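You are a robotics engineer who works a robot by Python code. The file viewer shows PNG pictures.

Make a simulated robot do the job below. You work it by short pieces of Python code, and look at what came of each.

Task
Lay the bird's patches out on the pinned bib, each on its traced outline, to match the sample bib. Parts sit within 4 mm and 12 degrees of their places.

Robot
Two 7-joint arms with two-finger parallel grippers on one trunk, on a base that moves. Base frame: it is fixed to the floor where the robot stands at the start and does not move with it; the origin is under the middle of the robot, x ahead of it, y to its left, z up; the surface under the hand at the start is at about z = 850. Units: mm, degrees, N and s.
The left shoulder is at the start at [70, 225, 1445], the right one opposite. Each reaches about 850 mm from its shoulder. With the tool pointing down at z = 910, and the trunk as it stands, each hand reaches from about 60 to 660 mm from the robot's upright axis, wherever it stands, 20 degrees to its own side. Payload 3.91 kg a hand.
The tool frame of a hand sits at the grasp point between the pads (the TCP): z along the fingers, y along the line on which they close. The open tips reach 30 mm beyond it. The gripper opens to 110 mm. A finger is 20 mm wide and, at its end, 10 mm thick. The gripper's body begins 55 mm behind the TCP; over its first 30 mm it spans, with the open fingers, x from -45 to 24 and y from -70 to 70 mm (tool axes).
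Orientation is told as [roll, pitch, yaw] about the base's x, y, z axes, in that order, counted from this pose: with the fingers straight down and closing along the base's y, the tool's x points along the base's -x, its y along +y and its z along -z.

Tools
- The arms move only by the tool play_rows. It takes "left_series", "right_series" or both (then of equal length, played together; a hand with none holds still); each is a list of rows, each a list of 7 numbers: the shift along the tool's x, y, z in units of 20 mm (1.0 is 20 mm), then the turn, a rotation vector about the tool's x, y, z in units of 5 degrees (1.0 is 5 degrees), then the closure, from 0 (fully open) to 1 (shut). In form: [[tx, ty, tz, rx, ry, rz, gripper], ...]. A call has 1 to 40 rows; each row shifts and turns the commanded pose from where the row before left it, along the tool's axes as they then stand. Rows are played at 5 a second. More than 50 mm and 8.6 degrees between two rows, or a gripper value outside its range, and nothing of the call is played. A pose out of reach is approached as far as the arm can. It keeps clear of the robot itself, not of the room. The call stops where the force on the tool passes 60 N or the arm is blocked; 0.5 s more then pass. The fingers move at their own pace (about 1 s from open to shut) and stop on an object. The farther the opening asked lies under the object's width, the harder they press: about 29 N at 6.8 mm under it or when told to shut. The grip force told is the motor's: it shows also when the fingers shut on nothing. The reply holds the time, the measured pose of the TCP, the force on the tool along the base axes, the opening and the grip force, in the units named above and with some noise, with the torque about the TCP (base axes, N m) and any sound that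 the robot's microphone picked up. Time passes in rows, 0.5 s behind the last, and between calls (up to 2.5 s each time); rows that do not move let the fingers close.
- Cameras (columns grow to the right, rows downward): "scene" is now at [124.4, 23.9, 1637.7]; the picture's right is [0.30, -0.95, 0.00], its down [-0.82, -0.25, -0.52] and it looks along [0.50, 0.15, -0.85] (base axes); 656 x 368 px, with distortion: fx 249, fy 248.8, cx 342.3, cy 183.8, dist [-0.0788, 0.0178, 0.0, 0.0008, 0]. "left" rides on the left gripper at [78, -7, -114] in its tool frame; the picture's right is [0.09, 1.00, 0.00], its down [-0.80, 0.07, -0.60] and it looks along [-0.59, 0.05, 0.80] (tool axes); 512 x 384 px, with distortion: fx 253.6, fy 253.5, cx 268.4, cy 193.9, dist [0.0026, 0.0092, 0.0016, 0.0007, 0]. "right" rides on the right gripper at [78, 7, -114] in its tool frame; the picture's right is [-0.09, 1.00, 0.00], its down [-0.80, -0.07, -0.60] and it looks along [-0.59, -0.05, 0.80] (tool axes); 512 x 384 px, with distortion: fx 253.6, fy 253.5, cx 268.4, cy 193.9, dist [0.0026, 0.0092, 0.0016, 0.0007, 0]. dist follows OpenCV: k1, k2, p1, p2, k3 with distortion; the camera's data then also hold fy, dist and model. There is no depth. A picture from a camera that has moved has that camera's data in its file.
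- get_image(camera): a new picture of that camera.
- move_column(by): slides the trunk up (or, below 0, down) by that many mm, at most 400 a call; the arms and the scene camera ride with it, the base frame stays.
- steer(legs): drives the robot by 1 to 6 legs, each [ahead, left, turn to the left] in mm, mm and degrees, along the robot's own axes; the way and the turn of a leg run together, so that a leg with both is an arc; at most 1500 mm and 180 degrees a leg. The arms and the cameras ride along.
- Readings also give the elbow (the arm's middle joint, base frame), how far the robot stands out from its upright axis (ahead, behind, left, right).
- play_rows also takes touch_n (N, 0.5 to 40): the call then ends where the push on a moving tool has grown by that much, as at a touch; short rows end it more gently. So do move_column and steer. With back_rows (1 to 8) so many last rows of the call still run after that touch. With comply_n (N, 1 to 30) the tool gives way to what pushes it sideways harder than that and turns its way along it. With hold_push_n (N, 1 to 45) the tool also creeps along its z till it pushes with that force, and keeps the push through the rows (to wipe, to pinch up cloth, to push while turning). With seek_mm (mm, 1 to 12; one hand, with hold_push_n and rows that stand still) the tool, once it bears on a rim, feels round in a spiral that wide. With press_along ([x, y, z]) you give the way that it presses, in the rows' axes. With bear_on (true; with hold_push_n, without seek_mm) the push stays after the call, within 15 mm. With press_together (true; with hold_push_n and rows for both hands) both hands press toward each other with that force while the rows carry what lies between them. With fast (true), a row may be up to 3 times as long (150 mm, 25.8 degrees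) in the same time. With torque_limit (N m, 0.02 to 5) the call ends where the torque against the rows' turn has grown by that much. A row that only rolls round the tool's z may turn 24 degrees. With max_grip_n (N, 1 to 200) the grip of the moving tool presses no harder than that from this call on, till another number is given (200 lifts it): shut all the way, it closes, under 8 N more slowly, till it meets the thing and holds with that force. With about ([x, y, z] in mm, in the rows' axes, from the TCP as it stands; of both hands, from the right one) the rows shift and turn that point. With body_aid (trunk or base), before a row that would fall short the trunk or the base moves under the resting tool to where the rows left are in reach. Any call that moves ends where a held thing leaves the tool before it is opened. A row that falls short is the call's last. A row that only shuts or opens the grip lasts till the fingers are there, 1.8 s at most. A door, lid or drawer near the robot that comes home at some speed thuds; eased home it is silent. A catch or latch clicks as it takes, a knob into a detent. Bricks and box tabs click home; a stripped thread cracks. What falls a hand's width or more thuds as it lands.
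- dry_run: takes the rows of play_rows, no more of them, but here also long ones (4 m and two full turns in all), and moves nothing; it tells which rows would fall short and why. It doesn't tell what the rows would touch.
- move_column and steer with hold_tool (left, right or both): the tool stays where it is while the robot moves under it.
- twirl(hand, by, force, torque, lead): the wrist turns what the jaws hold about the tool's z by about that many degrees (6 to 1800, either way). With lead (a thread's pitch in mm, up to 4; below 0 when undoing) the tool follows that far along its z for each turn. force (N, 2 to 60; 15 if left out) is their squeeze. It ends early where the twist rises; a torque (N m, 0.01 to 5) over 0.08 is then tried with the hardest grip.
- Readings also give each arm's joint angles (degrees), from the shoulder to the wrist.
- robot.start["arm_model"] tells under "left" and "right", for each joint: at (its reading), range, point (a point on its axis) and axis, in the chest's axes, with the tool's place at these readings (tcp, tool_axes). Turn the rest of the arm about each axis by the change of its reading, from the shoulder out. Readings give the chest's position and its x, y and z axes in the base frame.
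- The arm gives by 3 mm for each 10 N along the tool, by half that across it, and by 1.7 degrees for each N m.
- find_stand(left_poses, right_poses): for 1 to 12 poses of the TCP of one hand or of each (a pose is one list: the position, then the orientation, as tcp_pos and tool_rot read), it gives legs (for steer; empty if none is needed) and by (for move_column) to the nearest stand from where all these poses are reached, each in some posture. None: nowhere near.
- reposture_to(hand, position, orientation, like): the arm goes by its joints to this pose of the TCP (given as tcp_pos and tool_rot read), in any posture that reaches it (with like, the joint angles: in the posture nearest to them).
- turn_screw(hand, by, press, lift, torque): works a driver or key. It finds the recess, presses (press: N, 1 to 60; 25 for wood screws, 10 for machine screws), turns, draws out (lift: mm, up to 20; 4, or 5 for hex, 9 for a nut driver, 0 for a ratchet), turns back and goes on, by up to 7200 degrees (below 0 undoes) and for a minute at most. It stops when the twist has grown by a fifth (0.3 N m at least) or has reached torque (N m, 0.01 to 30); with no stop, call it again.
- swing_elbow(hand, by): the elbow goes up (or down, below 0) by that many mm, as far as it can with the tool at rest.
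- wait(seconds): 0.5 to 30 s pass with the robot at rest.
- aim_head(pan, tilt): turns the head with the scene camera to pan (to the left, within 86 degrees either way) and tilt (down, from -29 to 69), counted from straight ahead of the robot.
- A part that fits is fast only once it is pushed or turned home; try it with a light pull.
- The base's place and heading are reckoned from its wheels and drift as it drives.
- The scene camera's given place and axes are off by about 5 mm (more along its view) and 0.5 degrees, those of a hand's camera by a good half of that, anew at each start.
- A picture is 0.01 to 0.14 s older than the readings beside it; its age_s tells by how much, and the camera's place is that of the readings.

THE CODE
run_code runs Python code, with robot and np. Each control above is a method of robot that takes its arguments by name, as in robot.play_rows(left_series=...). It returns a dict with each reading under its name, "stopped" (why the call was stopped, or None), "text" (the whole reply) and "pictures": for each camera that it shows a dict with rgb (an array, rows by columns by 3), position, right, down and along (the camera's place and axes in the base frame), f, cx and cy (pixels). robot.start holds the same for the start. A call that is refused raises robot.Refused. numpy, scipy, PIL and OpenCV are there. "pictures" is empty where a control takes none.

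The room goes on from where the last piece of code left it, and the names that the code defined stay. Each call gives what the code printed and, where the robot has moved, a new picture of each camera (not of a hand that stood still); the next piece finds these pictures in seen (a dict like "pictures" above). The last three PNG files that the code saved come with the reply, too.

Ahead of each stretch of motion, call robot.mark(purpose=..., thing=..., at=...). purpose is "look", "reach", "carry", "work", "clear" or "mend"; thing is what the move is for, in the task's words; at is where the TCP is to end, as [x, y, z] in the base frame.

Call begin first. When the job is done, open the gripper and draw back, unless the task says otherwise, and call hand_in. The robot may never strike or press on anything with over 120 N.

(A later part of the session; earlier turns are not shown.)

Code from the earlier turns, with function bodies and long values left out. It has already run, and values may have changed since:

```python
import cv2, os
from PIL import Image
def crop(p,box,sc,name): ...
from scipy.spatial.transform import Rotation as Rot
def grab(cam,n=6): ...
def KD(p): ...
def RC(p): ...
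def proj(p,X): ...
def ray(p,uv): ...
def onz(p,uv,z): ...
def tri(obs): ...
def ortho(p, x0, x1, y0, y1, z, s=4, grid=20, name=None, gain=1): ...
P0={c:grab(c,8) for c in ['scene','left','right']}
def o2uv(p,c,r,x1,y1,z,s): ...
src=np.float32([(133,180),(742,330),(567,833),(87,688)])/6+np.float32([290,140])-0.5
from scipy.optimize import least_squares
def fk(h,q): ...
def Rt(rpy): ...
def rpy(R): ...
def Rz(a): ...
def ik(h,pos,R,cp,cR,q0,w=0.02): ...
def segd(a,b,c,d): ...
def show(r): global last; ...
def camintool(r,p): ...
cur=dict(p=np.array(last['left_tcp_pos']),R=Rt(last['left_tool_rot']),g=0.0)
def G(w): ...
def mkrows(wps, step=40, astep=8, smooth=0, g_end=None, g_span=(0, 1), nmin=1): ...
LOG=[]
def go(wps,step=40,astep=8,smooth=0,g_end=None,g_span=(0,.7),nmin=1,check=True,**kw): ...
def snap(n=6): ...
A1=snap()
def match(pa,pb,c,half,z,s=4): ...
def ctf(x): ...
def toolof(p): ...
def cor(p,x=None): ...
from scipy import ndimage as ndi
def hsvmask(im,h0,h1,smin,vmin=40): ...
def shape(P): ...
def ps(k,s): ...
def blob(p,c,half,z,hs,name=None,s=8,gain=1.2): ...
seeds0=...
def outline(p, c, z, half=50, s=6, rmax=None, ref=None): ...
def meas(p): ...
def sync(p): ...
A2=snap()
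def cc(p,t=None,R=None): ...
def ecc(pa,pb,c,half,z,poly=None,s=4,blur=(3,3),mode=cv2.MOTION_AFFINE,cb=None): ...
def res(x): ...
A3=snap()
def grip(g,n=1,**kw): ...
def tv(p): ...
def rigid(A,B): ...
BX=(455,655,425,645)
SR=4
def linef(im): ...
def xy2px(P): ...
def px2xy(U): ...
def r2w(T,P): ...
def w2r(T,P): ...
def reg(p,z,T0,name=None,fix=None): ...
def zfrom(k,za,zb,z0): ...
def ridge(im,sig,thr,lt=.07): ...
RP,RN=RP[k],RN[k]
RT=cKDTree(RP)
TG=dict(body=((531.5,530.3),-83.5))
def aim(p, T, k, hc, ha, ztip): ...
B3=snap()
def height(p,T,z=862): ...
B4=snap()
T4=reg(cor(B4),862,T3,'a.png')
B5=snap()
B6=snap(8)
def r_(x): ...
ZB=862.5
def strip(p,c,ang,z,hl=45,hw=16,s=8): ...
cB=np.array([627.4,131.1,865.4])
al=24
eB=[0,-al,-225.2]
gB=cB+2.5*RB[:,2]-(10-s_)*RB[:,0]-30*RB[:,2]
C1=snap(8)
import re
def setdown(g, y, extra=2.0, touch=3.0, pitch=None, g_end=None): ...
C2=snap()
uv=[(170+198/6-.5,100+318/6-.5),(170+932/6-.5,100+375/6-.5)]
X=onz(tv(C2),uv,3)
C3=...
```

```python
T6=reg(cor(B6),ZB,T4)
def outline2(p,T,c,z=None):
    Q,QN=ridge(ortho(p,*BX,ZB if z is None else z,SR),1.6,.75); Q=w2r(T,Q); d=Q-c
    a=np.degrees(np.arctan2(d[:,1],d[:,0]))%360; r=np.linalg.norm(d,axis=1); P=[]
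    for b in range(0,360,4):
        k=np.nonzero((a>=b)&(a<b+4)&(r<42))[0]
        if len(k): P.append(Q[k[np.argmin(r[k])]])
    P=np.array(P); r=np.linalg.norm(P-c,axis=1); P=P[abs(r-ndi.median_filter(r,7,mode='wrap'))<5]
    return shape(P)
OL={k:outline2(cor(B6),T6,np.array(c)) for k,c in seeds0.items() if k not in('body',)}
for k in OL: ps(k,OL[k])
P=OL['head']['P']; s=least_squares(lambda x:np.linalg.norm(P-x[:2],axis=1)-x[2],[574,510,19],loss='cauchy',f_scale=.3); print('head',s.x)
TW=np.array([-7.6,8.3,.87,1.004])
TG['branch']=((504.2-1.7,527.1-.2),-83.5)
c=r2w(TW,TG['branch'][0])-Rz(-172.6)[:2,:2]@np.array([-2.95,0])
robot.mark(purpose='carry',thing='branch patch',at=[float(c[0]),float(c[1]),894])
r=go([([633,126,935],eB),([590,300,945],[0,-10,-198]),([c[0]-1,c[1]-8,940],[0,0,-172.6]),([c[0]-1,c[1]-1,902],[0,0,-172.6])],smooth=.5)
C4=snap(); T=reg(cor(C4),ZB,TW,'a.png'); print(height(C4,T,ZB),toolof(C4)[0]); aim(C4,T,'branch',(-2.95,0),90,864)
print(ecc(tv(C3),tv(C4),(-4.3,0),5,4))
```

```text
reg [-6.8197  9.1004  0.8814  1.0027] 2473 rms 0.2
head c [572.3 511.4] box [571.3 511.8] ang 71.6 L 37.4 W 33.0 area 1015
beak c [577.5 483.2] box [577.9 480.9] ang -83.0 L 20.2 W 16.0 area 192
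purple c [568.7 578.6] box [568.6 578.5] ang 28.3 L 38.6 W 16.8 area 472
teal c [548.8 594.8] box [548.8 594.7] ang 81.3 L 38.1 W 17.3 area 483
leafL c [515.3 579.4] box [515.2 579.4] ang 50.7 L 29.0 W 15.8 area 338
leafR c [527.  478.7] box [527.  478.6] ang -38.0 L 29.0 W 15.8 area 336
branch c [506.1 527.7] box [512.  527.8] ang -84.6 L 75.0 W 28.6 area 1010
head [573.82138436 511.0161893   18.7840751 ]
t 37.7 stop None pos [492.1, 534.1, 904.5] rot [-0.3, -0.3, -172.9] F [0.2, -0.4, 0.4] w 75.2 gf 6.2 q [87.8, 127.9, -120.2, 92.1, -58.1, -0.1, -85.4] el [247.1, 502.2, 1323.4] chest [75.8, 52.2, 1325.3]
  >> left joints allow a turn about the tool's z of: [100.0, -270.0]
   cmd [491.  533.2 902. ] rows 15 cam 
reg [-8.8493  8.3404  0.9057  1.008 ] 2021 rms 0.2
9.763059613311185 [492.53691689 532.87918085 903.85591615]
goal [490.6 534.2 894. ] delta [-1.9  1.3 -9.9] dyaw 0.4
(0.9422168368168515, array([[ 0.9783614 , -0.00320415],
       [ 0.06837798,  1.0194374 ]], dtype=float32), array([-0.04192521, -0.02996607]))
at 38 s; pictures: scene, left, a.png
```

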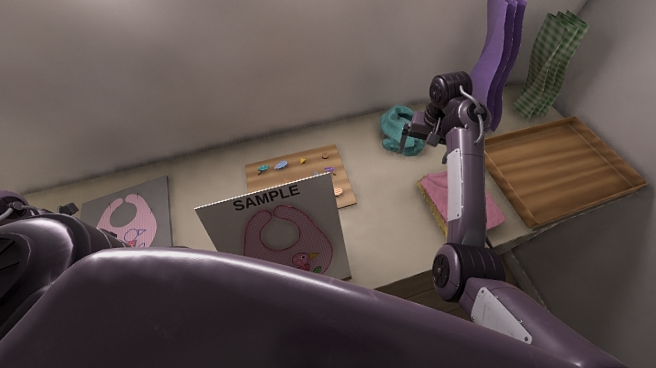

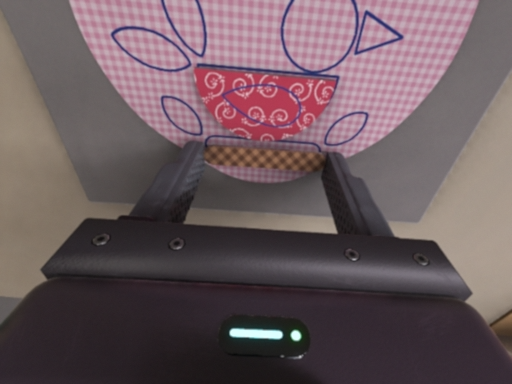

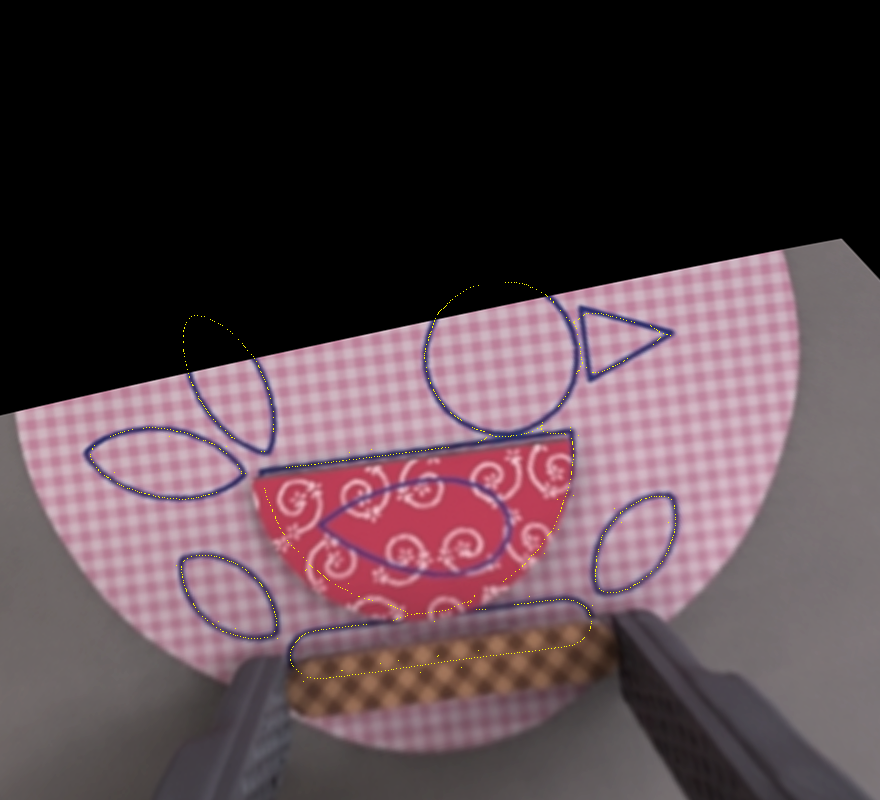

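```python
def aim2(p,T,k,hc,ha,h):
    # h: wanted height of the tips over the bib. the outline is put back at its true scale first
    q=cor(p); c=q['position'][:2]+(r2w(T,TG[k][0])-q['position'][:2])/T[3]; t,R=toolof(p); y=rpy(R)[2]
    dy=(TG[k][1]+T[2]-ha-y+180)%360-180; t=t+R[:,2]*30
    d=np.r_[c-Rz(y+dy)[:2,:2]@np.array(hc)-t[:2],h-(height(p,T,ZB)-.3)]
    print('delta',d.round(1),'dyaw',round(dy,1)); return d,dy
def lay(p,T,k,hc,ha,h,wopen,thing,tol=1.0,lift=True):
    d,dy=aim2(p,T,k,hc,ha,h); g=cur['p']+d; e=[0,0,cur['yaw']+dy]
    go([(g-[0,0,d[2]*.45],e),(g,e)],step=3.5,check=False)
    p=snap(); T=reg(cor(p),ZB,T,'a.png'); d,dy=aim2(p,T,k,hc,ha,h)
    if np.linalg.norm(d[:2])<tol and abs(d[2])<1 and last['left_contact_force'][2]<2: return release(wopen,thing)
def release(wopen,thing):
    robot.mark(purpose='clear',thing=thing,at=[float(cur['p'][0]),float(cur['p'][1]),937])
    grip(G(wopen)); snap()
    go([(np.r_[cur['p'][:2],935],[0,0,cur['yaw']])],step=20,check=False)
    p=snap(8); T=reg(cor(p),ZB,TW); view(p,T,'b.png'); return p,T
def view(p,T,name,hgt=3.5,s=7,box=(485,600,460,622)):
    # picture of the plane hgt over the bib, in the bib's frame, with the outlines drawn in
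    q=cor(p); xs=box[1]-(np.arange((box[1]-box[0])*s)+.5)/s; ys=box[3]-(np.arange((box[3]-box[2])*s)+.5)/s
    X,Y=np.meshgrid(xs,ys,indexing='ij'); W=r2w(T,np.stack([X,Y],-1)); uv=proj(q,np.dstack([W,np.full_like(X,ZB+hgt)])).astype(np.float32)
    im=cv2.remap(p['rgb'],uv[...,0],uv[...,1],cv2.INTER_CUBIC); o=np.clip(im*1.2,0,255).astype(np.uint8)
    for x,y in RP[::3]: cv2.circle(o,(int((box[3]-y)*s),int((box[1]-x)*s)),1,(255,255,0),-1)
    if name: Image.fromarray(o).save(name)
    return im
out=lay(C4,T,'branch',(-2.95,0),90,1.3,84,'branch patch')
```

```text
delta [-1.1  1.3 -8.2] dyaw 0.4
t 38.7 stop None pos [490.6, 535.9, 894.9] rot [-0.1, 0.2, -172.5] F [-0.4, 1.5, -0.8] w 75.2 gf 6.0 q [89.8, 128.2, -122.2, 91.2, -57.3, -0.6, -86.1] el [244.1, 501.9, 1308.4] chest [75.7, 52.2, 1325.1]
  >> left joints allow a turn about the tool's z of: [100.0, -270.0]
   cmd [489.9 534.5 893.8] rows 4 cam 
reg [-9.2077  7.9505  0.9047  1.0017] 1978 rms 0.2
delta [ 1.1 -0.  -1.1] dyaw -0.2
at 39 s; pictures: scene, left, a.png
```

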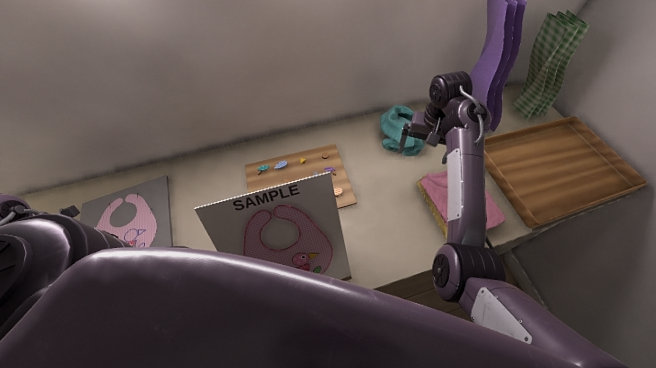

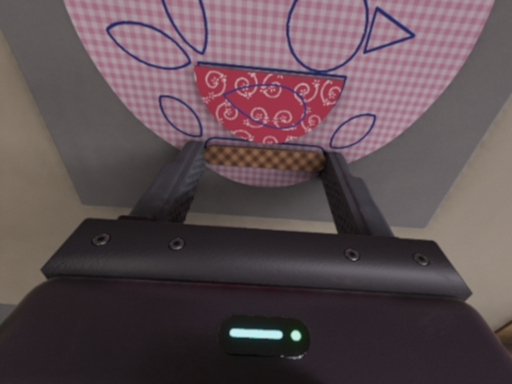

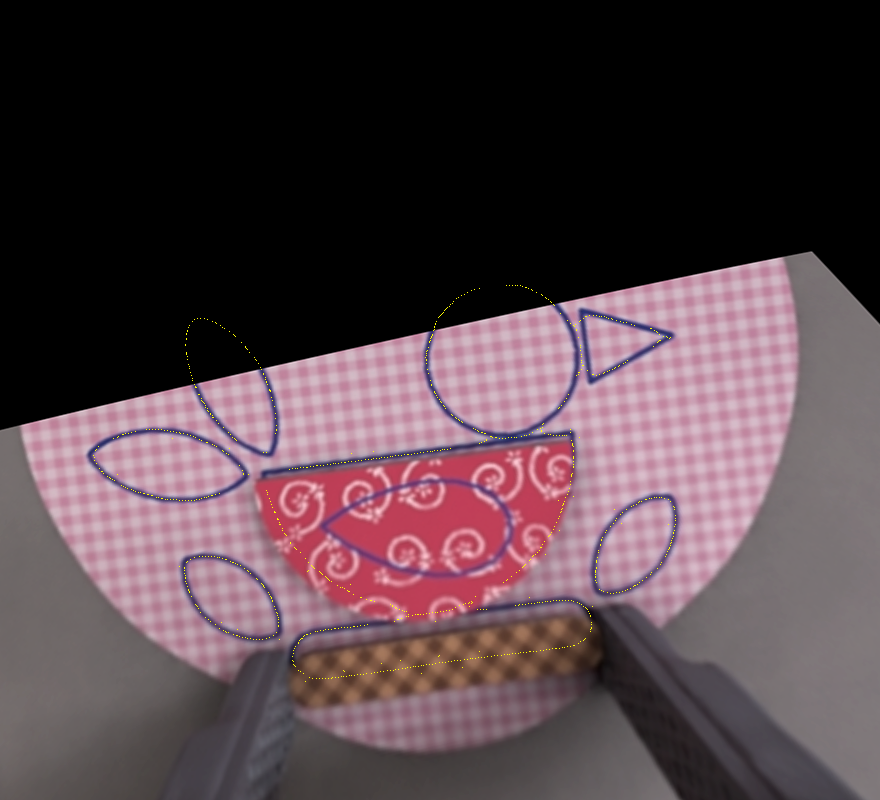

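```python
def pnp(p,T0=None):
    q=cor(p); T=reg(q,ZB,TW if T0 is None else T0); Q,QN=ridge(ortho(q,*BX,ZB,SR),1.8,.75)
    uv=proj(q,np.c_[Q,np.full(len(Q),ZB)]); d,i=RT.query(w2r(T,Q)); k=(d<1)&(abs((QN*RN[i]).sum(1))>.9); uv=uv[k]; i=i[k]
    t,R=toolof(p); x=np.r_[w2r(T,t[:2]),t[2]-ZB,0,0,-T[2]]
    def cam(x): return cc(p,x[:3],Rot.from_rotvec(x[3:],degrees=True).as_matrix()@R)
    for it in range(3):
        s=least_squares(lambda x:np.r_[((onz(cam(x),uv,0)[:,:2]-RP[i])*RN[i]).sum(1),np.repeat(x[3:5],30)],x,loss='soft_l1',f_scale=.3); x=s.x
        d,i=RT.query(onz(cam(x),uv,0)[:,:2])
    R2=Rot.from_rotvec(x[3:],degrees=True).as_matrix()@R; tip=x[:3]+30*R2[:,2]; tip[2]-=H0
    print('pnp tip',tip.round(2),rpy(R2).round(2),'rms',s.fun.std().round(2)); return dict(tip=tip,R=R2,cam=cam(x),T=T)
H0=0
for p in (B3,B4,B5,C4,LOG[-1]): o=pnp(p)
```

```text
reg [-6.8769  9.1406  0.7516  1.0054] 1898 rms 0.25
pnp tip [5.3163e+02 5.3005e+02 2.6000e-01] [ -0.48   0.1  -83.7 ] rms 0.24
reg [-7.5147  8.311   0.9001  1.002 ] 1741 rms 0.22
pnp tip [5.3134e+02 5.3079e+02 2.3000e-01] [-3.200e-01 -2.000e-02 -8.377e+01] rms 0.22
reg [-7.271   8.2802  0.8643  1.0015] 1995 rms 0.2
pnp tip [5.3109e+02 5.3048e+02 3.1000e-01] [-2.800e-01  5.000e-02 -8.372e+01] rms 0.22
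reg [-8.8493  8.3404  0.9057  1.008 ] 2021 rms 0.2
pnp tip [500.68 525.26  10.17] [  -0.31   -0.36 -173.88] rms 0.23
reg [-9.2077  7.9505  0.9047  1.0017] 1978 rms 0.2
pnp tip [498.49 526.58   2.39] [-1.6000e-01  1.2000e-01 -1.7336e+02] rms 0.24
at 39 s; pictures: none, as the robot has not moved
```

```python
H0=.1; np.set_printoptions(suppress=True)
go([(cur['p']+[1.1,.1,-.9],[0,0,cur['yaw']])],check=False)
o=pnp(snap())
p,T=release(84,'branch patch')
```

```text
t 39.2 stop None pos [491.4, 535.4, 894.5] rot [-0.1, 0.3, -172.5] F [0.7, 0.2, 0.6] w 75.2 gf 5.8 q [90.0, 127.9, -122.4, 90.8, -57.1, -0.6, -86.1] el [248.0, 498.7, 1315.1] chest [75.5, 52.2, 1325.1]
  >> left joints allow a turn about the tool's z of: [100.0, -270.0]
   cmd [491.  534.6 892.9] rows 1 cam 
reg [-7.9837  8.6888  0.8567  1.0023] 1963 rms 0.2
pnp tip [498.8  526.78   1.39] [  -0.19    0.09 -173.36] rms 0.23
t 40.0 stop None pos [491.0, 535.1, 893.9] rot [-0.1, 0.2, -172.5] F [-0.6, -0.1, -0.5] w 84.3 gf 0.1 q [89.9, 128.0, -122.4, 90.8, -57.2, -0.5, -86.1] el [248.0, 498.7, 1315.1] chest [75.6, 52.2, 1325.1]
  >> left joints allow a turn about the tool's z of: [100.0, -270.0]
t 41.2 stop None pos [491.4, 534.1, 935.0] rot [0.0, 0.2, -172.5] F [0.3, -0.5, -0.9] w 84.3 gf 0.0 q [85.1, 130.7, -113.1, 95.1, -62.6, 0.8, -84.9] el [232.3, 499.5, 1333.1] chest [75.4, 52.1, 1325.1]
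  >> left joints allow a turn about the tool's z of: [100.0, -260.0]
   cmd [491.  534.6 935. ] rows 4 cam 
reg [-8.0312  7.8274  0.9836  1.0038] 2046 rms 0.19
at 41 s; pictures: scene, left, b.png
```

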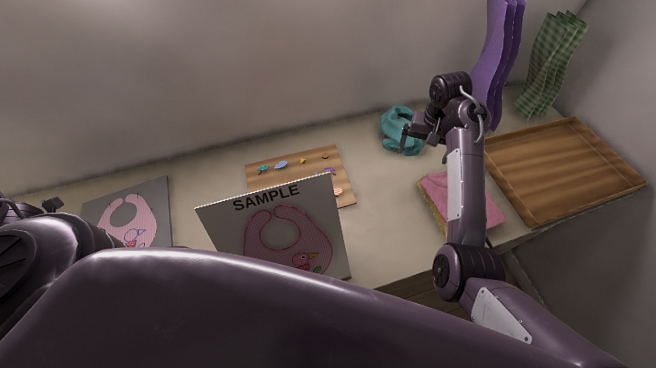

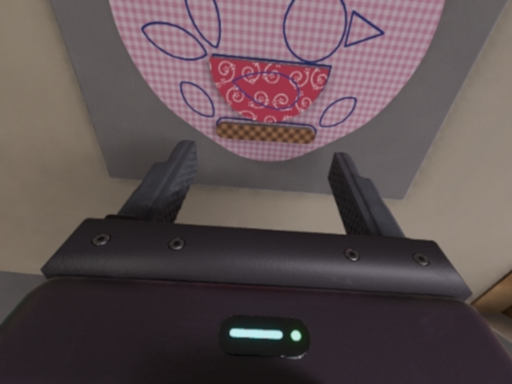

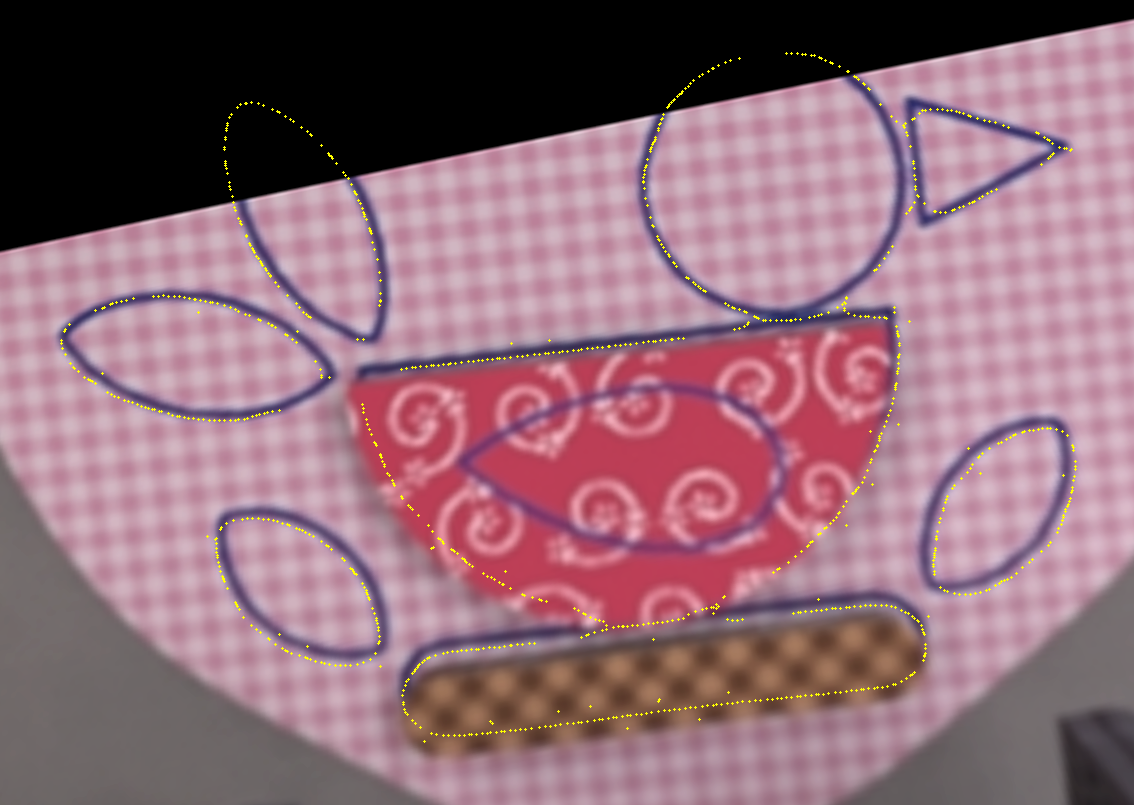

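```python
C6=p
ca,cb=pnp(B6)['cam'],pnp(C6)['cam']
for z in (2,3,4,5): print(z,ecc(ca,cb,(533,531),12,z,mode=cv2.MOTION_TRANSLATION)[2].round(2))
# sample: undistorted plane of the board
Sc=P0['scene']; cr=np.r_[onz(Sc,src[:2],1112),onz(Sc,src[2:],860)]
ex=(cr[1]-cr[0]+cr[2]-cr[3]); ex/=np.linalg.norm(ex); ey=(cr[3]-cr[0]+cr[2]-cr[1]); ey-=ex*(ey@ex); ey/=np.linalg.norm(ey)
a,b=np.meshgrid(np.arange(30,220,1/6),np.arange(150,290,1/6)); X=cr[0]+a[...,None]*ex+b[...,None]*ey; uv=proj(Sc,X).astype(np.float32)
SM=cv2.remap(Sc['rgb'],uv[...,0],uv[...,1],cv2.INTER_LANCZOS4); Image.fromarray(np.clip(SM*2.3,0,255).astype(np.uint8)).save('a.png')
```

```text
reg [-6.8197  9.1004  0.8814  1.0027] 2473 rms 0.2
pnp tip [531.72 528.2   48.8 ] [  0.12   0.09 -83.73] rms 0.22
reg [-8.0312  7.8274  0.9836  1.0038] 2046 rms 0.19
pnp tip [500.03 527.07  42.36] [  -0.14   -0.   -173.38] rms 0.22
2 [-0.64  0.78]
3 [-0.31  0.43]
4 [-0.    0.08]
5 [ 0.33 -0.27]
at 41 s; pictures: a.png
```

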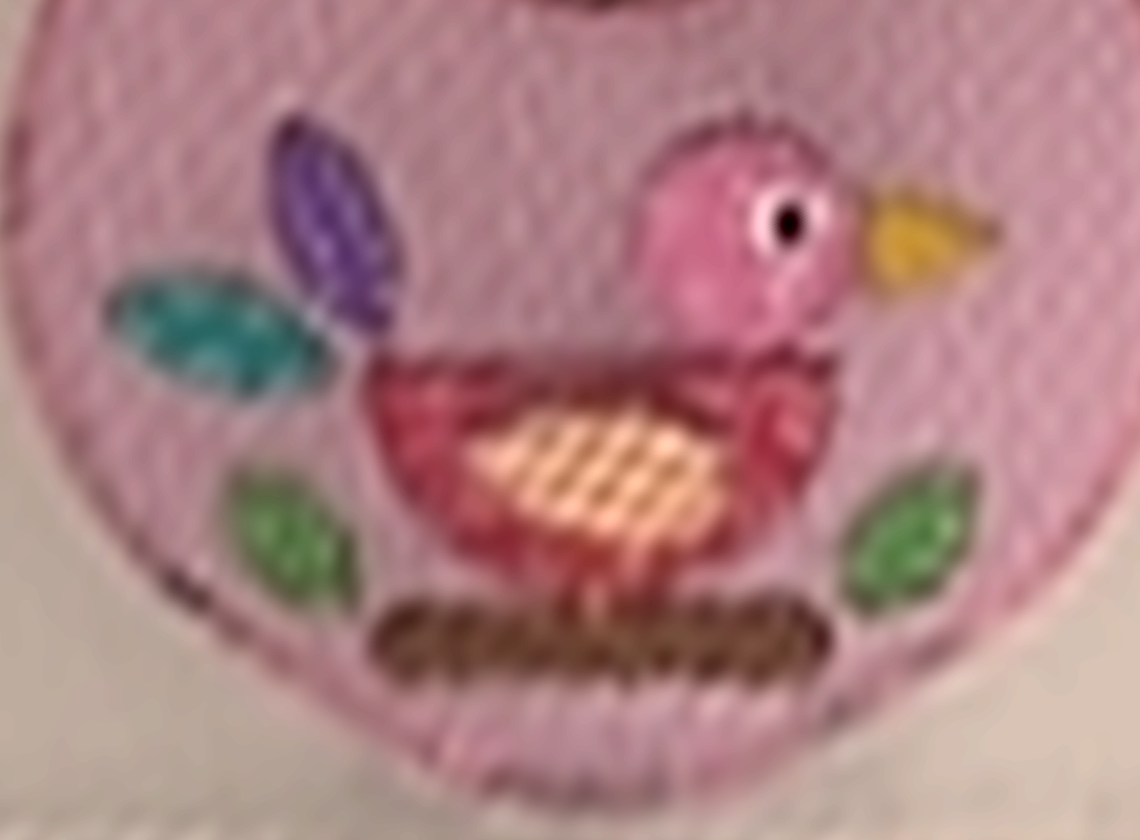

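```python
lab=cv2.cvtColor(np.clip(SM*2.3,0,255).astype(np.uint8),cv2.COLOR_RGB2LAB).astype(float); lab=ndi.gaussian_filter(lab,(5,5,0))
sp={}
for k,(u,v) in dict(teal=(215,332),purple=(333,225),leafL=(290,538),leafR=(910,540),beak=(915,242),branch=(600,645)).items():
    f=lab[v-10:v+10,u-10:u+10].mean((0,1)); bg=lab[250:300,480:560].mean((0,1)); w=np.array([.5,1,1]); t=((lab-bg)*w)@((f-bg)*w)/np.sum(((f-bg)*w)**2)
    m=t>.5
    if k=='branch': m[:598]=0
    m=ndi.binary_opening(m,iterations=16 if k!='beak' else 4)
    l,_=ndi.label(m); m=ndi.binary_fill_holes(l==l[v,u]); sp[k]=np.array(ndi.center_of_mass(m))[::-1]; print(k,sp[k].round(1),m.sum()/36)
OL['branch']['c']=np.array([504.2,527.3])
A=np.array([np.r_[sp[k],1] for k in sp]);B=np.array([OL[k]['c'] for k in sp]); M=np.linalg.lstsq(A,B,rcond=None)[0]; print((A@M-B).round(2))
g=SM[195:255,762:818,0].astype(float); w=np.clip(60-g,0,None); cy,cx=ndi.center_of_mass(w); e=np.array([762+cx,195+cy,1])@M; d=e-[573.8,511.0]
print('sample eye',762+cx,195+cy,d,np.linalg.norm(d),np.degrees(np.arctan2(d[1],d[0]))+83.5)
for p in (A1,A2,A3):
    h=blob(cor(p),(533,109),26,869,(310,350,30),'a.png',s=14); ps('head',h)
    pu=blob(cor(p),(540,113),7,869,lambda im:im[...,0]<95,s=14); wh=blob(cor(p),(540,113),7,869,lambda im:im[...,1]>160,s=14); d=pu['c']-h['c']; print(d,np.linalg.norm(d),np.degrees(np.arctan2(d[1],d[0])),wh['c']-pu['c'])
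```

```text
teal [222.  333.8] 508.6111111111111
purple [331.5 225.1] 504.30555555555554
leafL [292.6 541.4] 334.30555555555554
leafR [907.9 542.2] 301.3333333333333
beak [915.5 242.2] 191.47222222222223
branch [599.4 639.3] 982.4722222222222
[[-0.18 -0.1 ]
 [ 0.31  0.19]
 [-0.27 -0.08]
 [-0.14  0.07]
 [-0.09 -0.12]
 [ 0.36  0.04]]
sample eye 789.0894922879178 223.7689990359897 [ 4.29070965 -6.94551107] 8.163964317659357 25.206416431033148
head c [534.6 110.1] box [534.6 110.3] ang -10.7 L 38.2 W 38.0 area 1144
[7.08510453 2.76963209] 7.6072050123489925 21.35098247186515 [-0.09625698  0.16836672]
head c [537.1 109.6] box [537.  109.7] ang -7.3 L 38.2 W 38.0 area 1135
[6.88374661 2.73546293] 7.4073426337437205 21.67188110911497 [-1.11429698  0.28100266]
head c [535.5 109.1] box [535.4 109.1] ang -2.1 L 38.5 W 38.2 area 1152
[7.06475156 2.74297707] 7.578564361249882 21.219316912107605 [-0.64746103  0.31051209]
at 41 s; pictures: a.png
```

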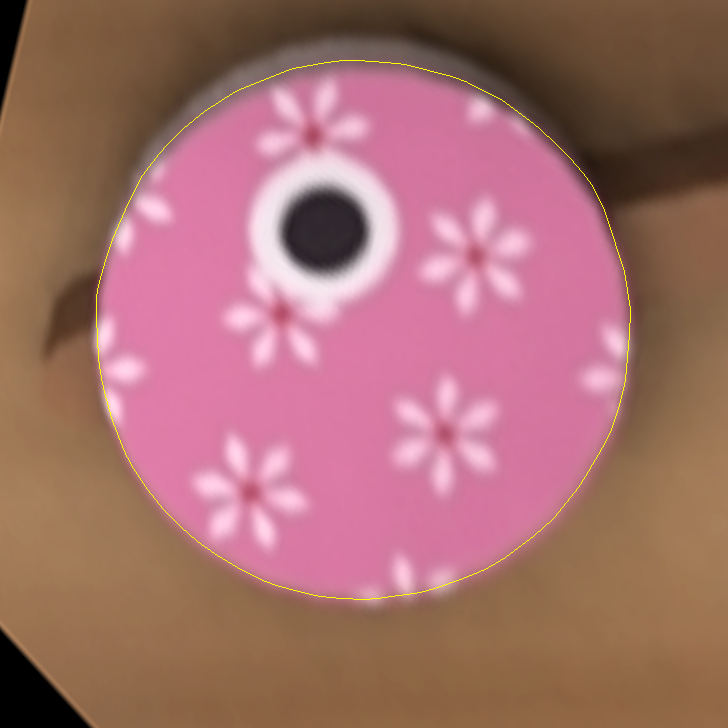

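```python
Sn=grab('scene',6); crop(np.clip(Sn['rgb']*1.5,0,255).astype(np.uint8),(180,130,360,230),7,'a.png')
So=dict(P0['scene']); R3=Rz(.87); So['position']=np.r_[r2w(np.r_[TW[:3],1],So['position'][:2]),So['position'][2]]
for k in ('right','down','along'): So[k]=R3@So[k]
print(tri([(So,(311.7,168.8)),(Sn,(193.5,206.8))]),tri([(So,(413.4,193.8)),(Sn,(331.5,173.3))]))
for z in (1100,1115,1130): print(onz(Sn,[(193.5,206.8),(331.5,173.3)],z).round())
print(onz(Sn,[(243,163),(335,144)],858))
```

```text
(array([ 450.1853468 ,  214.72839941, 1111.24218817]), [array([ 0.4, -0.6]), array([-0.,  1.])]) (array([551.8259494 , -70.39251854, 960.27958392]), [array([0.7, 0.2]), array([-0.8,  0.2])])
[[ 460.  220. 1100.]
 [ 460.  -53. 1100.]]
[[ 450.  213. 1115.]
 [ 450.  -51. 1115.]]
[[ 440.  205. 1130.]
 [ 440.  -49. 1130.]]
[[ 741.69163495  184.84699121  858.        ]
 [ 733.7680792  -129.86044294  858.        ]]
at 41 s; pictures: a.png
```

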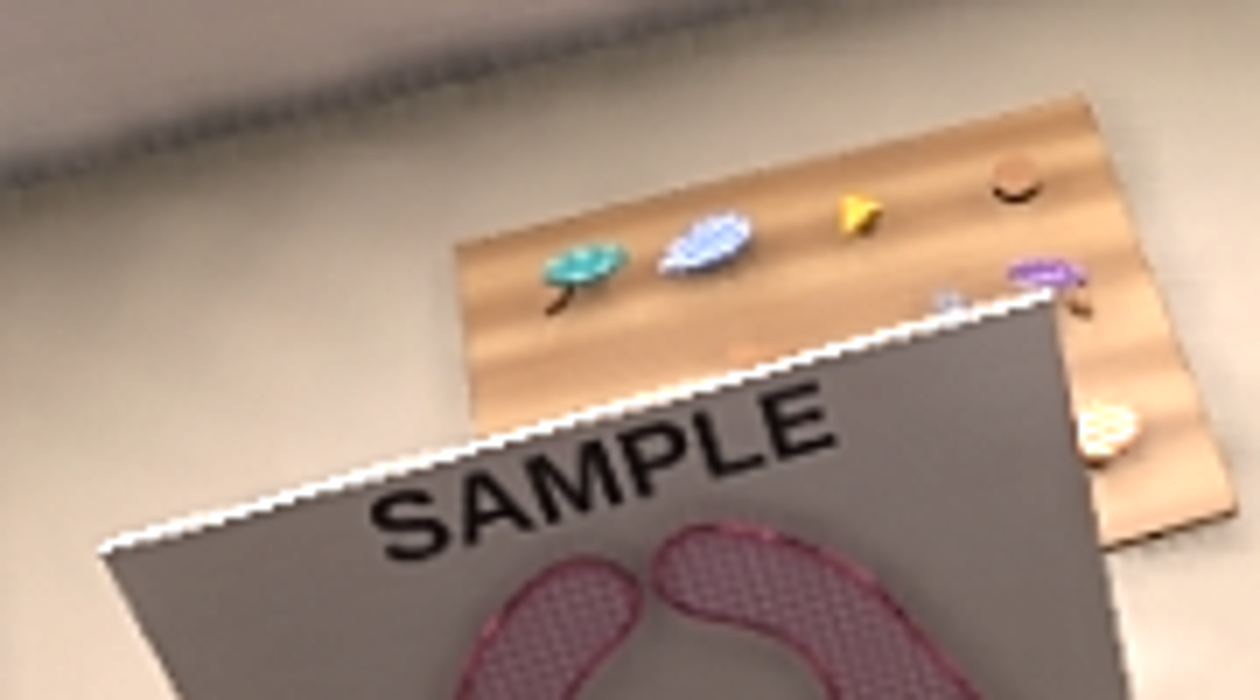

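```python
def dry(wp,**k):
    rows,_=mkrows(wp,**k); t=robot.dry_run(left_series=rows)['text']; print(len(rows),t[:160]); return 'every row is in reach' in t
wp=[([590,300,935],[0,0,-125]),([560,140,932],[0,0,-98]),([535.5,109.5,910],[0,0,-95.6])]
if dry(wp+[([625,-90,895],[0,0,-95.6])],smooth=.6):
    robot.mark(purpose='reach',thing='head patch',at=[535.5,109.5,894])
    go(wp,smooth=.6,g_end=G(52))
    D1=snap(); h=blob(cor(D1),(535,109),30,869,(310,350,30,90),'a.png');ps('head',h); print(toolof(D1)[0],rpy(toolof(D1)[1]))
    pu=blob(cor(D1),h['c']+[7,2.7],6,869,lambda im:im[...,0]<85,s=14); d=pu['c']-h['c']; print(d,np.degrees(np.arctan2(d[1],d[0])))
```

```text
19 every row is in reach
t 44.6 stop None pos [536.6, 110.4, 910.4] rot [0.0, 0.1, -95.4] F [0.6, 0.1, 0.6] w 51.1 gf 0.0 q [91.1, 68.9, -123.2, 116.5, -60.4, -13.5, 72.1] el [507.7, 360.1, 1319.0] chest [75.9, 49.1, 1324.9]
  >> left joints allow a turn about the tool's z of: [240.0, -100.0]
   cmd [535.5 109.5 910. ] rows 13 cam 
head c [534.9 110.1] box [535.1 110.1] ang -56.9 L 39.0 W 38.4 area 1162
[536.778475   109.18596569 910.90334598] [ -0.12526819  -0.01349737 -95.54583083]
[7.46855453 2.43405307] 18.05114384019498
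at 45 s; pictures: scene, left, a.png
```

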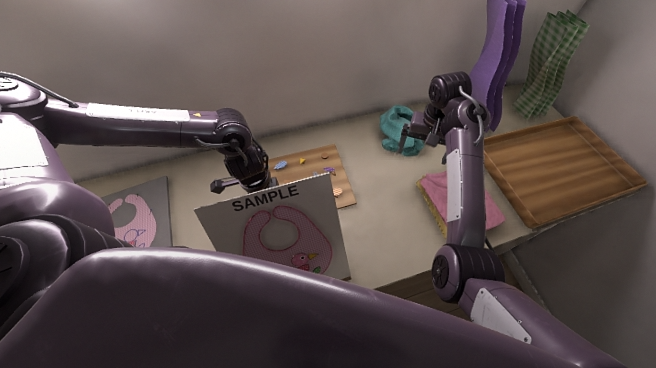

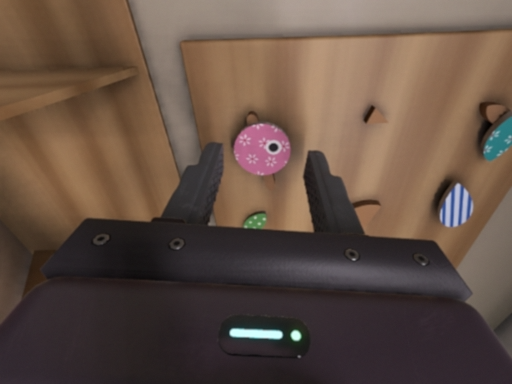

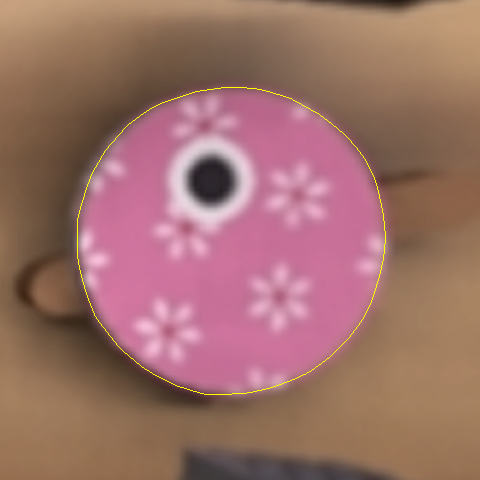

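```python
go([([534.0,110.2,902],[0,0,-95.6]),([533.9,110.3,894.2],[0,0,-95.6])],step=6,check=False)
grip(1.0,max_grip_n=8); D2=snap()
def inhand(p,z,name='a.png',half=30,s=12,gain=1.4):
    im=ortho(tv(p),-half,half,-half,half,z,s,grid=10,name=name,gain=gain); return im
inhand(D2,4.5)
h=blob(tv(D2),(0,0),30,4.5,(310,350,50,90),'b.png');ps('head',h)
```

```text
t 46.1 stop None pos [535.1, 112.4, 896.1] rot [0.0, 0.1, -95.4] F [-0.6, -0.6, -0.2] w 51.1 gf 0.0 q [88.8, 67.9, -123.8, 115.1, -57.9, -14.6, 71.2] el [507.7, 355.4, 1311.8] chest [75.7, 49.6, 1324.9]
  >> left joints allow a turn about the tool's z of: [240.0, -100.0]
   cmd [533.9 110.3 894.2] rows 5 cam 
t 47.8 stop None pos [534.7, 112.0, 896.6] rot [0.0, -0.2, -95.5] F [1.1, 0.1, 0.8] w 37.2 gf 7.7 q [88.8, 68.1, -123.6, 115.2, -57.8, -14.6, 71.1] el [510.3, 359.6, 1312.3] chest [75.9, 49.4, 1324.9]
  >> left joints allow a turn about the tool's z of: [240.0, -100.0]
head c [-0.9 -0.5] box [-0.9 -0.9] ang 5.8 L 37.8 W 36.8 area 1100
at 48 s; pictures: scene, left, a.png, b.png
```

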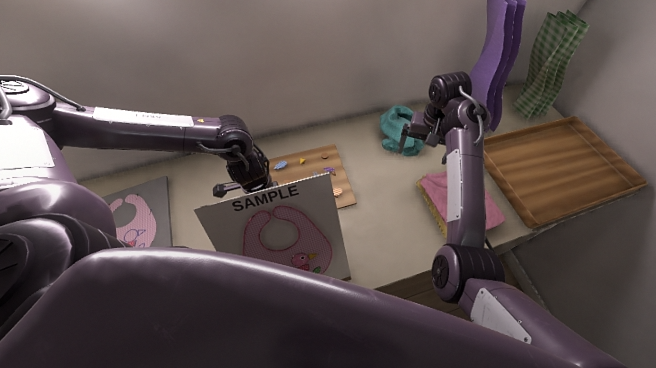

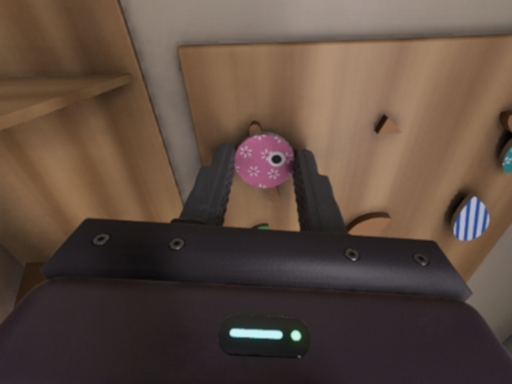

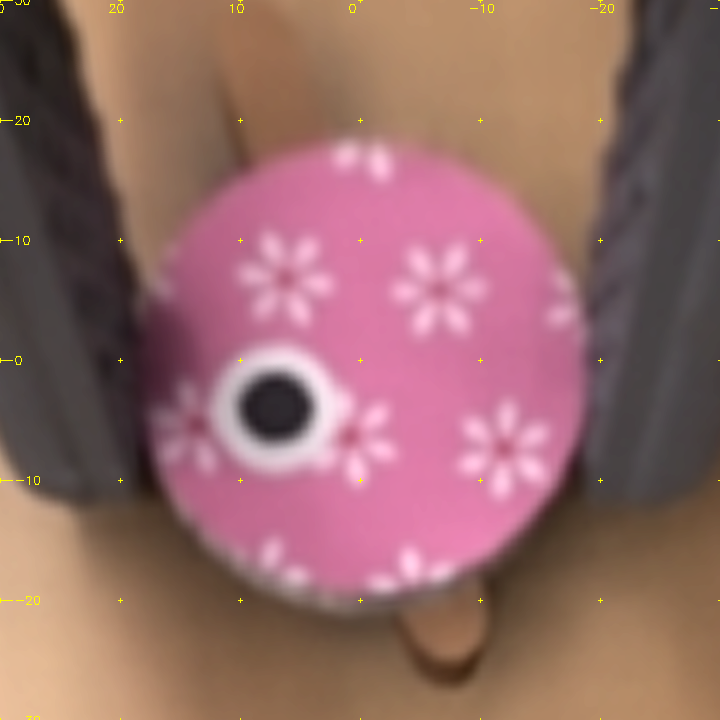

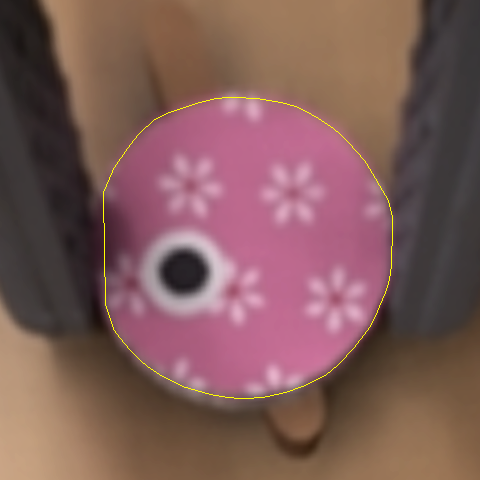

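```python
TC=np.array([-8.7,8.3,.87,1.0]); ZC=891.4
def placecmd(k,hc,ha,near):
    y=TG[k][1]-ha; y+=360*round((near-y)/360); c=np.array(TG[k][0])-Rz(y)[:2,:2]@np.array(hc)
    return r2w(TC,c),y+TC[2]
def aim3(p,k,hc,ha,h):
    o=pnp(p); y=rpy(o['R'])[2]; dy=(TG[k][1]-ha-y+180)%360-180
    d=np.r_[np.array(TG[k][0])-Rz(y+dy)[:2,:2]@np.array(hc),h]-o['tip']; d=Rz(.87)@d; print('delta',d.round(2),'dyaw',round(dy,1)); p['o']=o; return d,dy
def view(p,name,hgt=4,s=7,box=(485,600,460,622)):
    if 'o' not in p: p['o']=pnp(p)
    im=ortho(p['o']['cam'],*box,hgt,s); o=np.clip(im*1.2,0,255).astype(np.uint8)
    for x,y in RP[::3]: cv2.circle(o,(int((box[3]-y)*s),int((box[1]-x)*s)),1,(255,255,0),-1)
    if name: Image.fromarray(o).save(name)
def release(wopen,thing):
    robot.mark(purpose='clear',thing=thing,at=[float(cur['p'][0]),float(cur['p'][1]),931])
    grip(G(wopen)); snap(3)
    go([(np.r_[cur['p'][:2],930],[0,0,cur['yaw']])],step=18,check=False)
    p=snap(8); view(p,'b.png'); return p
def lay(p,k,hc,ha,h,wopen,thing,tol=1.0):
    d,dy=aim3(p,k,hc,ha,h); g=cur['p']+d; e=[0,0,cur['yaw']+dy]
    go([(g-[0,0,d[2]*.55],e),(g,e)],step=3.5,check=False)
    p=snap(); d,dy=aim3(p,k,hc,ha,h); view(p,'a.png')
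    if np.linalg.norm(d[:2])<tol and abs(d[2])<1.3 and last['left_contact_force'][2]<2.5: return release(wopen,thing)
TG['head']=((574.1,511.0),-56.5); HC,HA=(-.1,-.1),116.3
c,y=placecmd('head',HC,HA,-170);print(c,y)
robot.mark(purpose='carry',thing='head patch',at=[float(c[0]),float(c[1]),893])
go([([536,110,925],[0,0,-95.6]),([580,200,935],[0,0,-108]),([c[0],c[1]-6,930],[0,0,y]),([*c,ZC+10],[0,0,y])],smooth=.4)
D3=snap(); aim3(D3,'head',HC,HA,.6); view(D3,'a.png',14); print(ecc(tv(D2),tv(D3),(0,0),11,4))
```

```text
[565.75142715 519.70806205] -171.93
t 51.0 stop None pos [565.4, 522.4, 900.9] rot [-0.4, 0.0, -171.8] F [0.0, 0.8, 0.7] w 37.2 gf 8.0 q [83.7, 113.6, -118.9, 83.1, -55.7, 6.1, -77.4] el [322.0, 492.7, 1327.2] chest [76.6, 52.2, 1322.9]
  >> left joints allow a turn about the tool's z of: [100.0, -270.0]
   cmd [565.8 519.7 901.4] rows 14 cam 
reg [-8.6314  7.8198  0.898   0.9962] 1498 rms 0.21
pnp tip [572.96 512.61   9.71] [  -0.3    -0.22 -172.72] rms 0.23
delta [ 1.08 -1.7  -9.11] dyaw -0.1
Traceback (most recent call last):
  File "code43", line 28, in <module>
    D3=snap(); aim3(D3,'head',HC,HA,.6); view(D3,'a.png',14); print(ecc(tv(D2),tv(D3),(0,0),11,4))
                                                                    ~~~^^^^^^^^^^^^^^^^^^^^^^^^^^
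  File "code17", line 16, in ecc
    e,W=cv2.findTransformECC(a,b,W,mode,(3,200,1e-7),m,1)
        ~~~~~~~~~~~~~~~~~~~~^^^^^^^^^^^^^^^^^^^^^^^^^^^^^
cv2.error: OpenCV(4.12.0) /io/opencv/modules/video/src/ecc.cpp:589: error: (-7:Iterations do not converge) The algorithm stopped before its convergence. The correlation is going to be minimized. Images may be uncorrelated or non-overlapped in function 'findTransformECC'
at 51 s; pictures: scene, left, a.png
```

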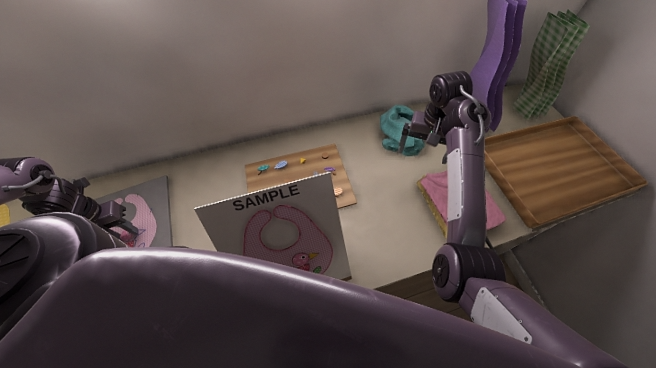

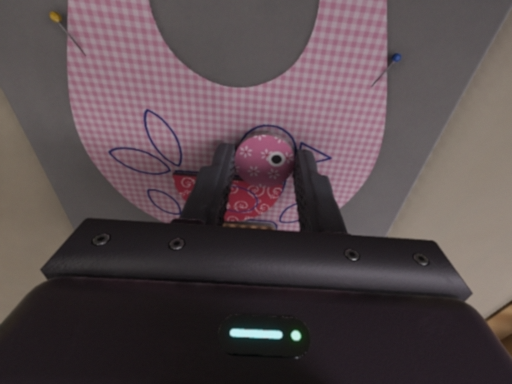

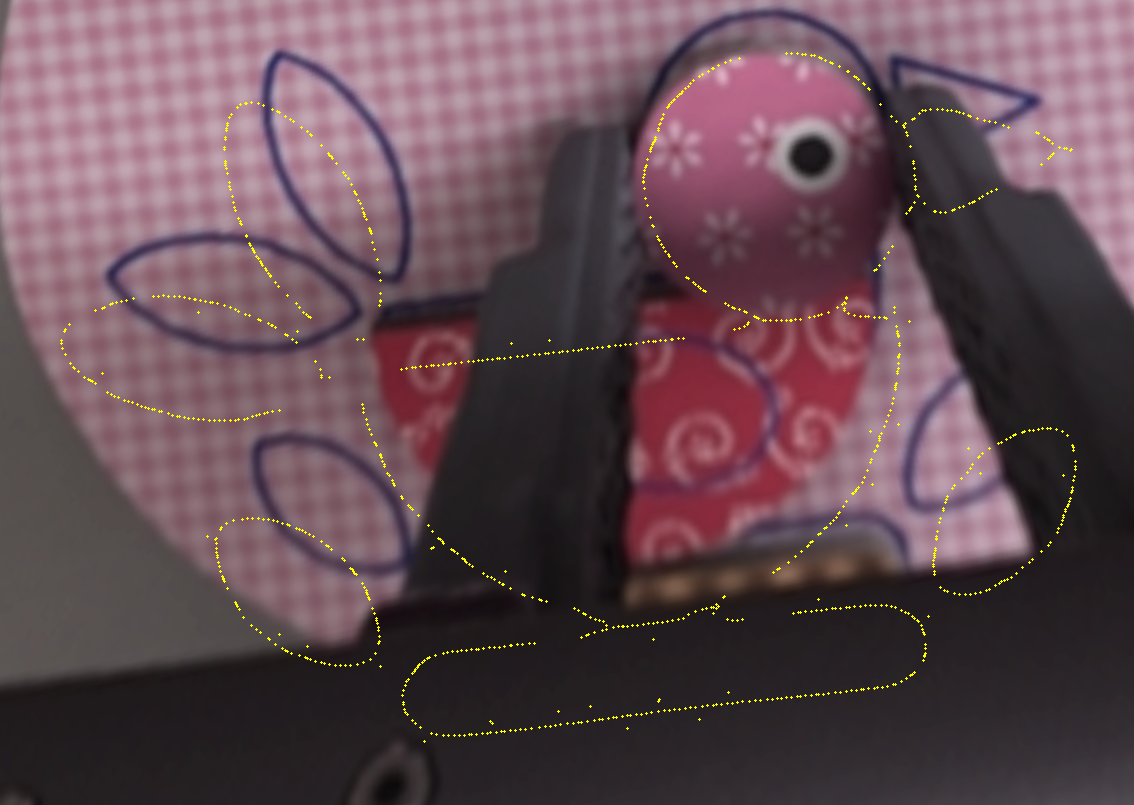

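```python
D4=lay(D3,'head',HC,HA,.5,46,'head patch')
```

```text
reg [-8.6314  7.8198  0.898   0.9962] 1498 rms 0.21
pnp tip [572.96 512.61   9.71] [  -0.3    -0.22 -172.72] rms 0.23
delta [ 1.08 -1.7  -9.21] dyaw -0.1
t 52.3 stop None pos [566.8, 519.8, 893.7] rot [-0.2, -0.1, -172.2] F [-0.3, -0.2, -0.3] w 37.2 gf 7.5 q [83.8, 112.3, -120.6, 82.7, -54.0, 6.3, -76.7] el [327.7, 490.9, 1323.3] chest [76.0, 52.6, 1324.0]
  >> left joints allow a turn about the tool's z of: [100.0, -270.0]
   cmd [566.8 518.  892.2] rows 5 cam 
reg [-6.7613  8.6083  0.7889  0.9922] 1349 rms 0.21
pnp tip [574.07 509.23   1.56] [  -0.4    -0.17 -173.07] rms 0.22
delta [-0.09  1.66 -1.06] dyaw 0.3
at 52 s; pictures: scene, left, a.png
```

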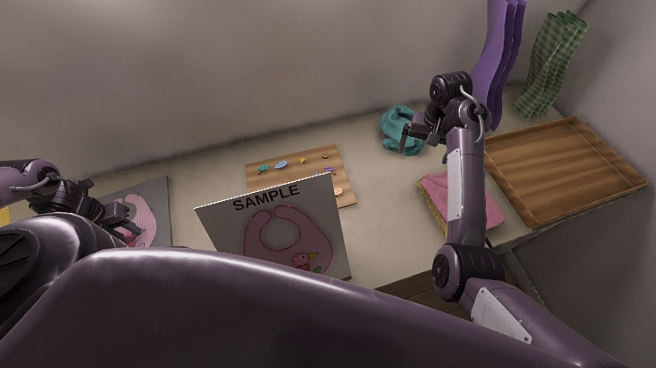

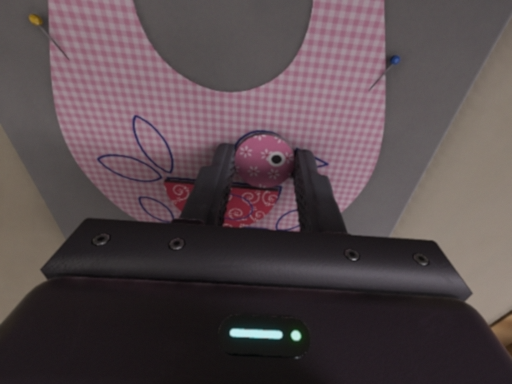

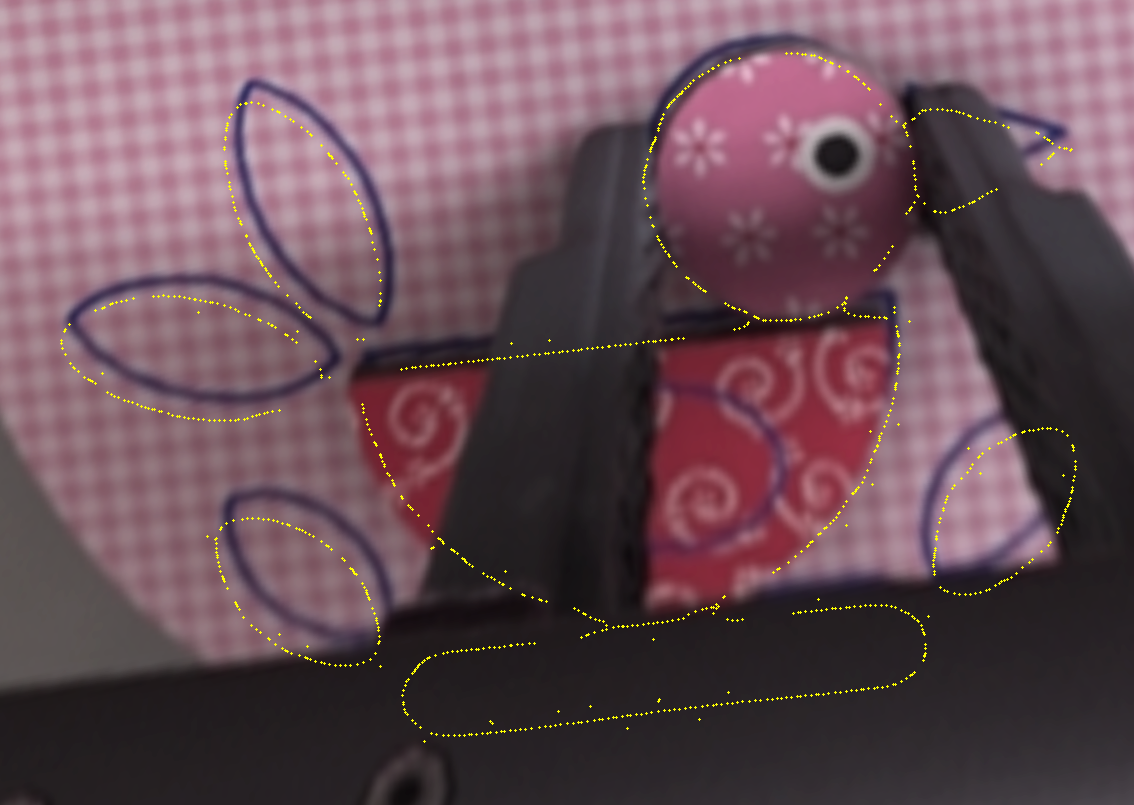

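```python
go([(cur['p']+[0,1.7,-.8],[0,0,cur['yaw']])],check=False)
p=snap(); d,dy=aim3(p,'head',HC,HA,.5)
if np.linalg.norm(d[:2])<1.1: D4=release(46,'head patch')
```

```text
t 52.7 stop None pos [567.5, 519.4, 893.3] rot [-0.2, 0.0, -172.2] F [0.7, 0.2, 3.9] w 37.2 gf 7.8 q [83.8, 112.2, -120.7, 82.4, -53.9, 6.5, -76.8] el [331.2, 492.3, 1320.6] chest [75.8, 52.4, 1324.1]
  >> left joints allow a turn about the tool's z of: [100.0, -270.0]
   cmd [566.8 519.7 891.4] rows 1 cam 
reg [-8.4763  8.7391  0.8356  0.994 ] 1267 rms 0.21
pnp tip [574.81 509.73   1.17] [  -0.35   -0.22 -173.  ] rms 0.24
delta [-0.81  1.15 -0.67] dyaw 0.2
at 53 s; pictures: scene
```

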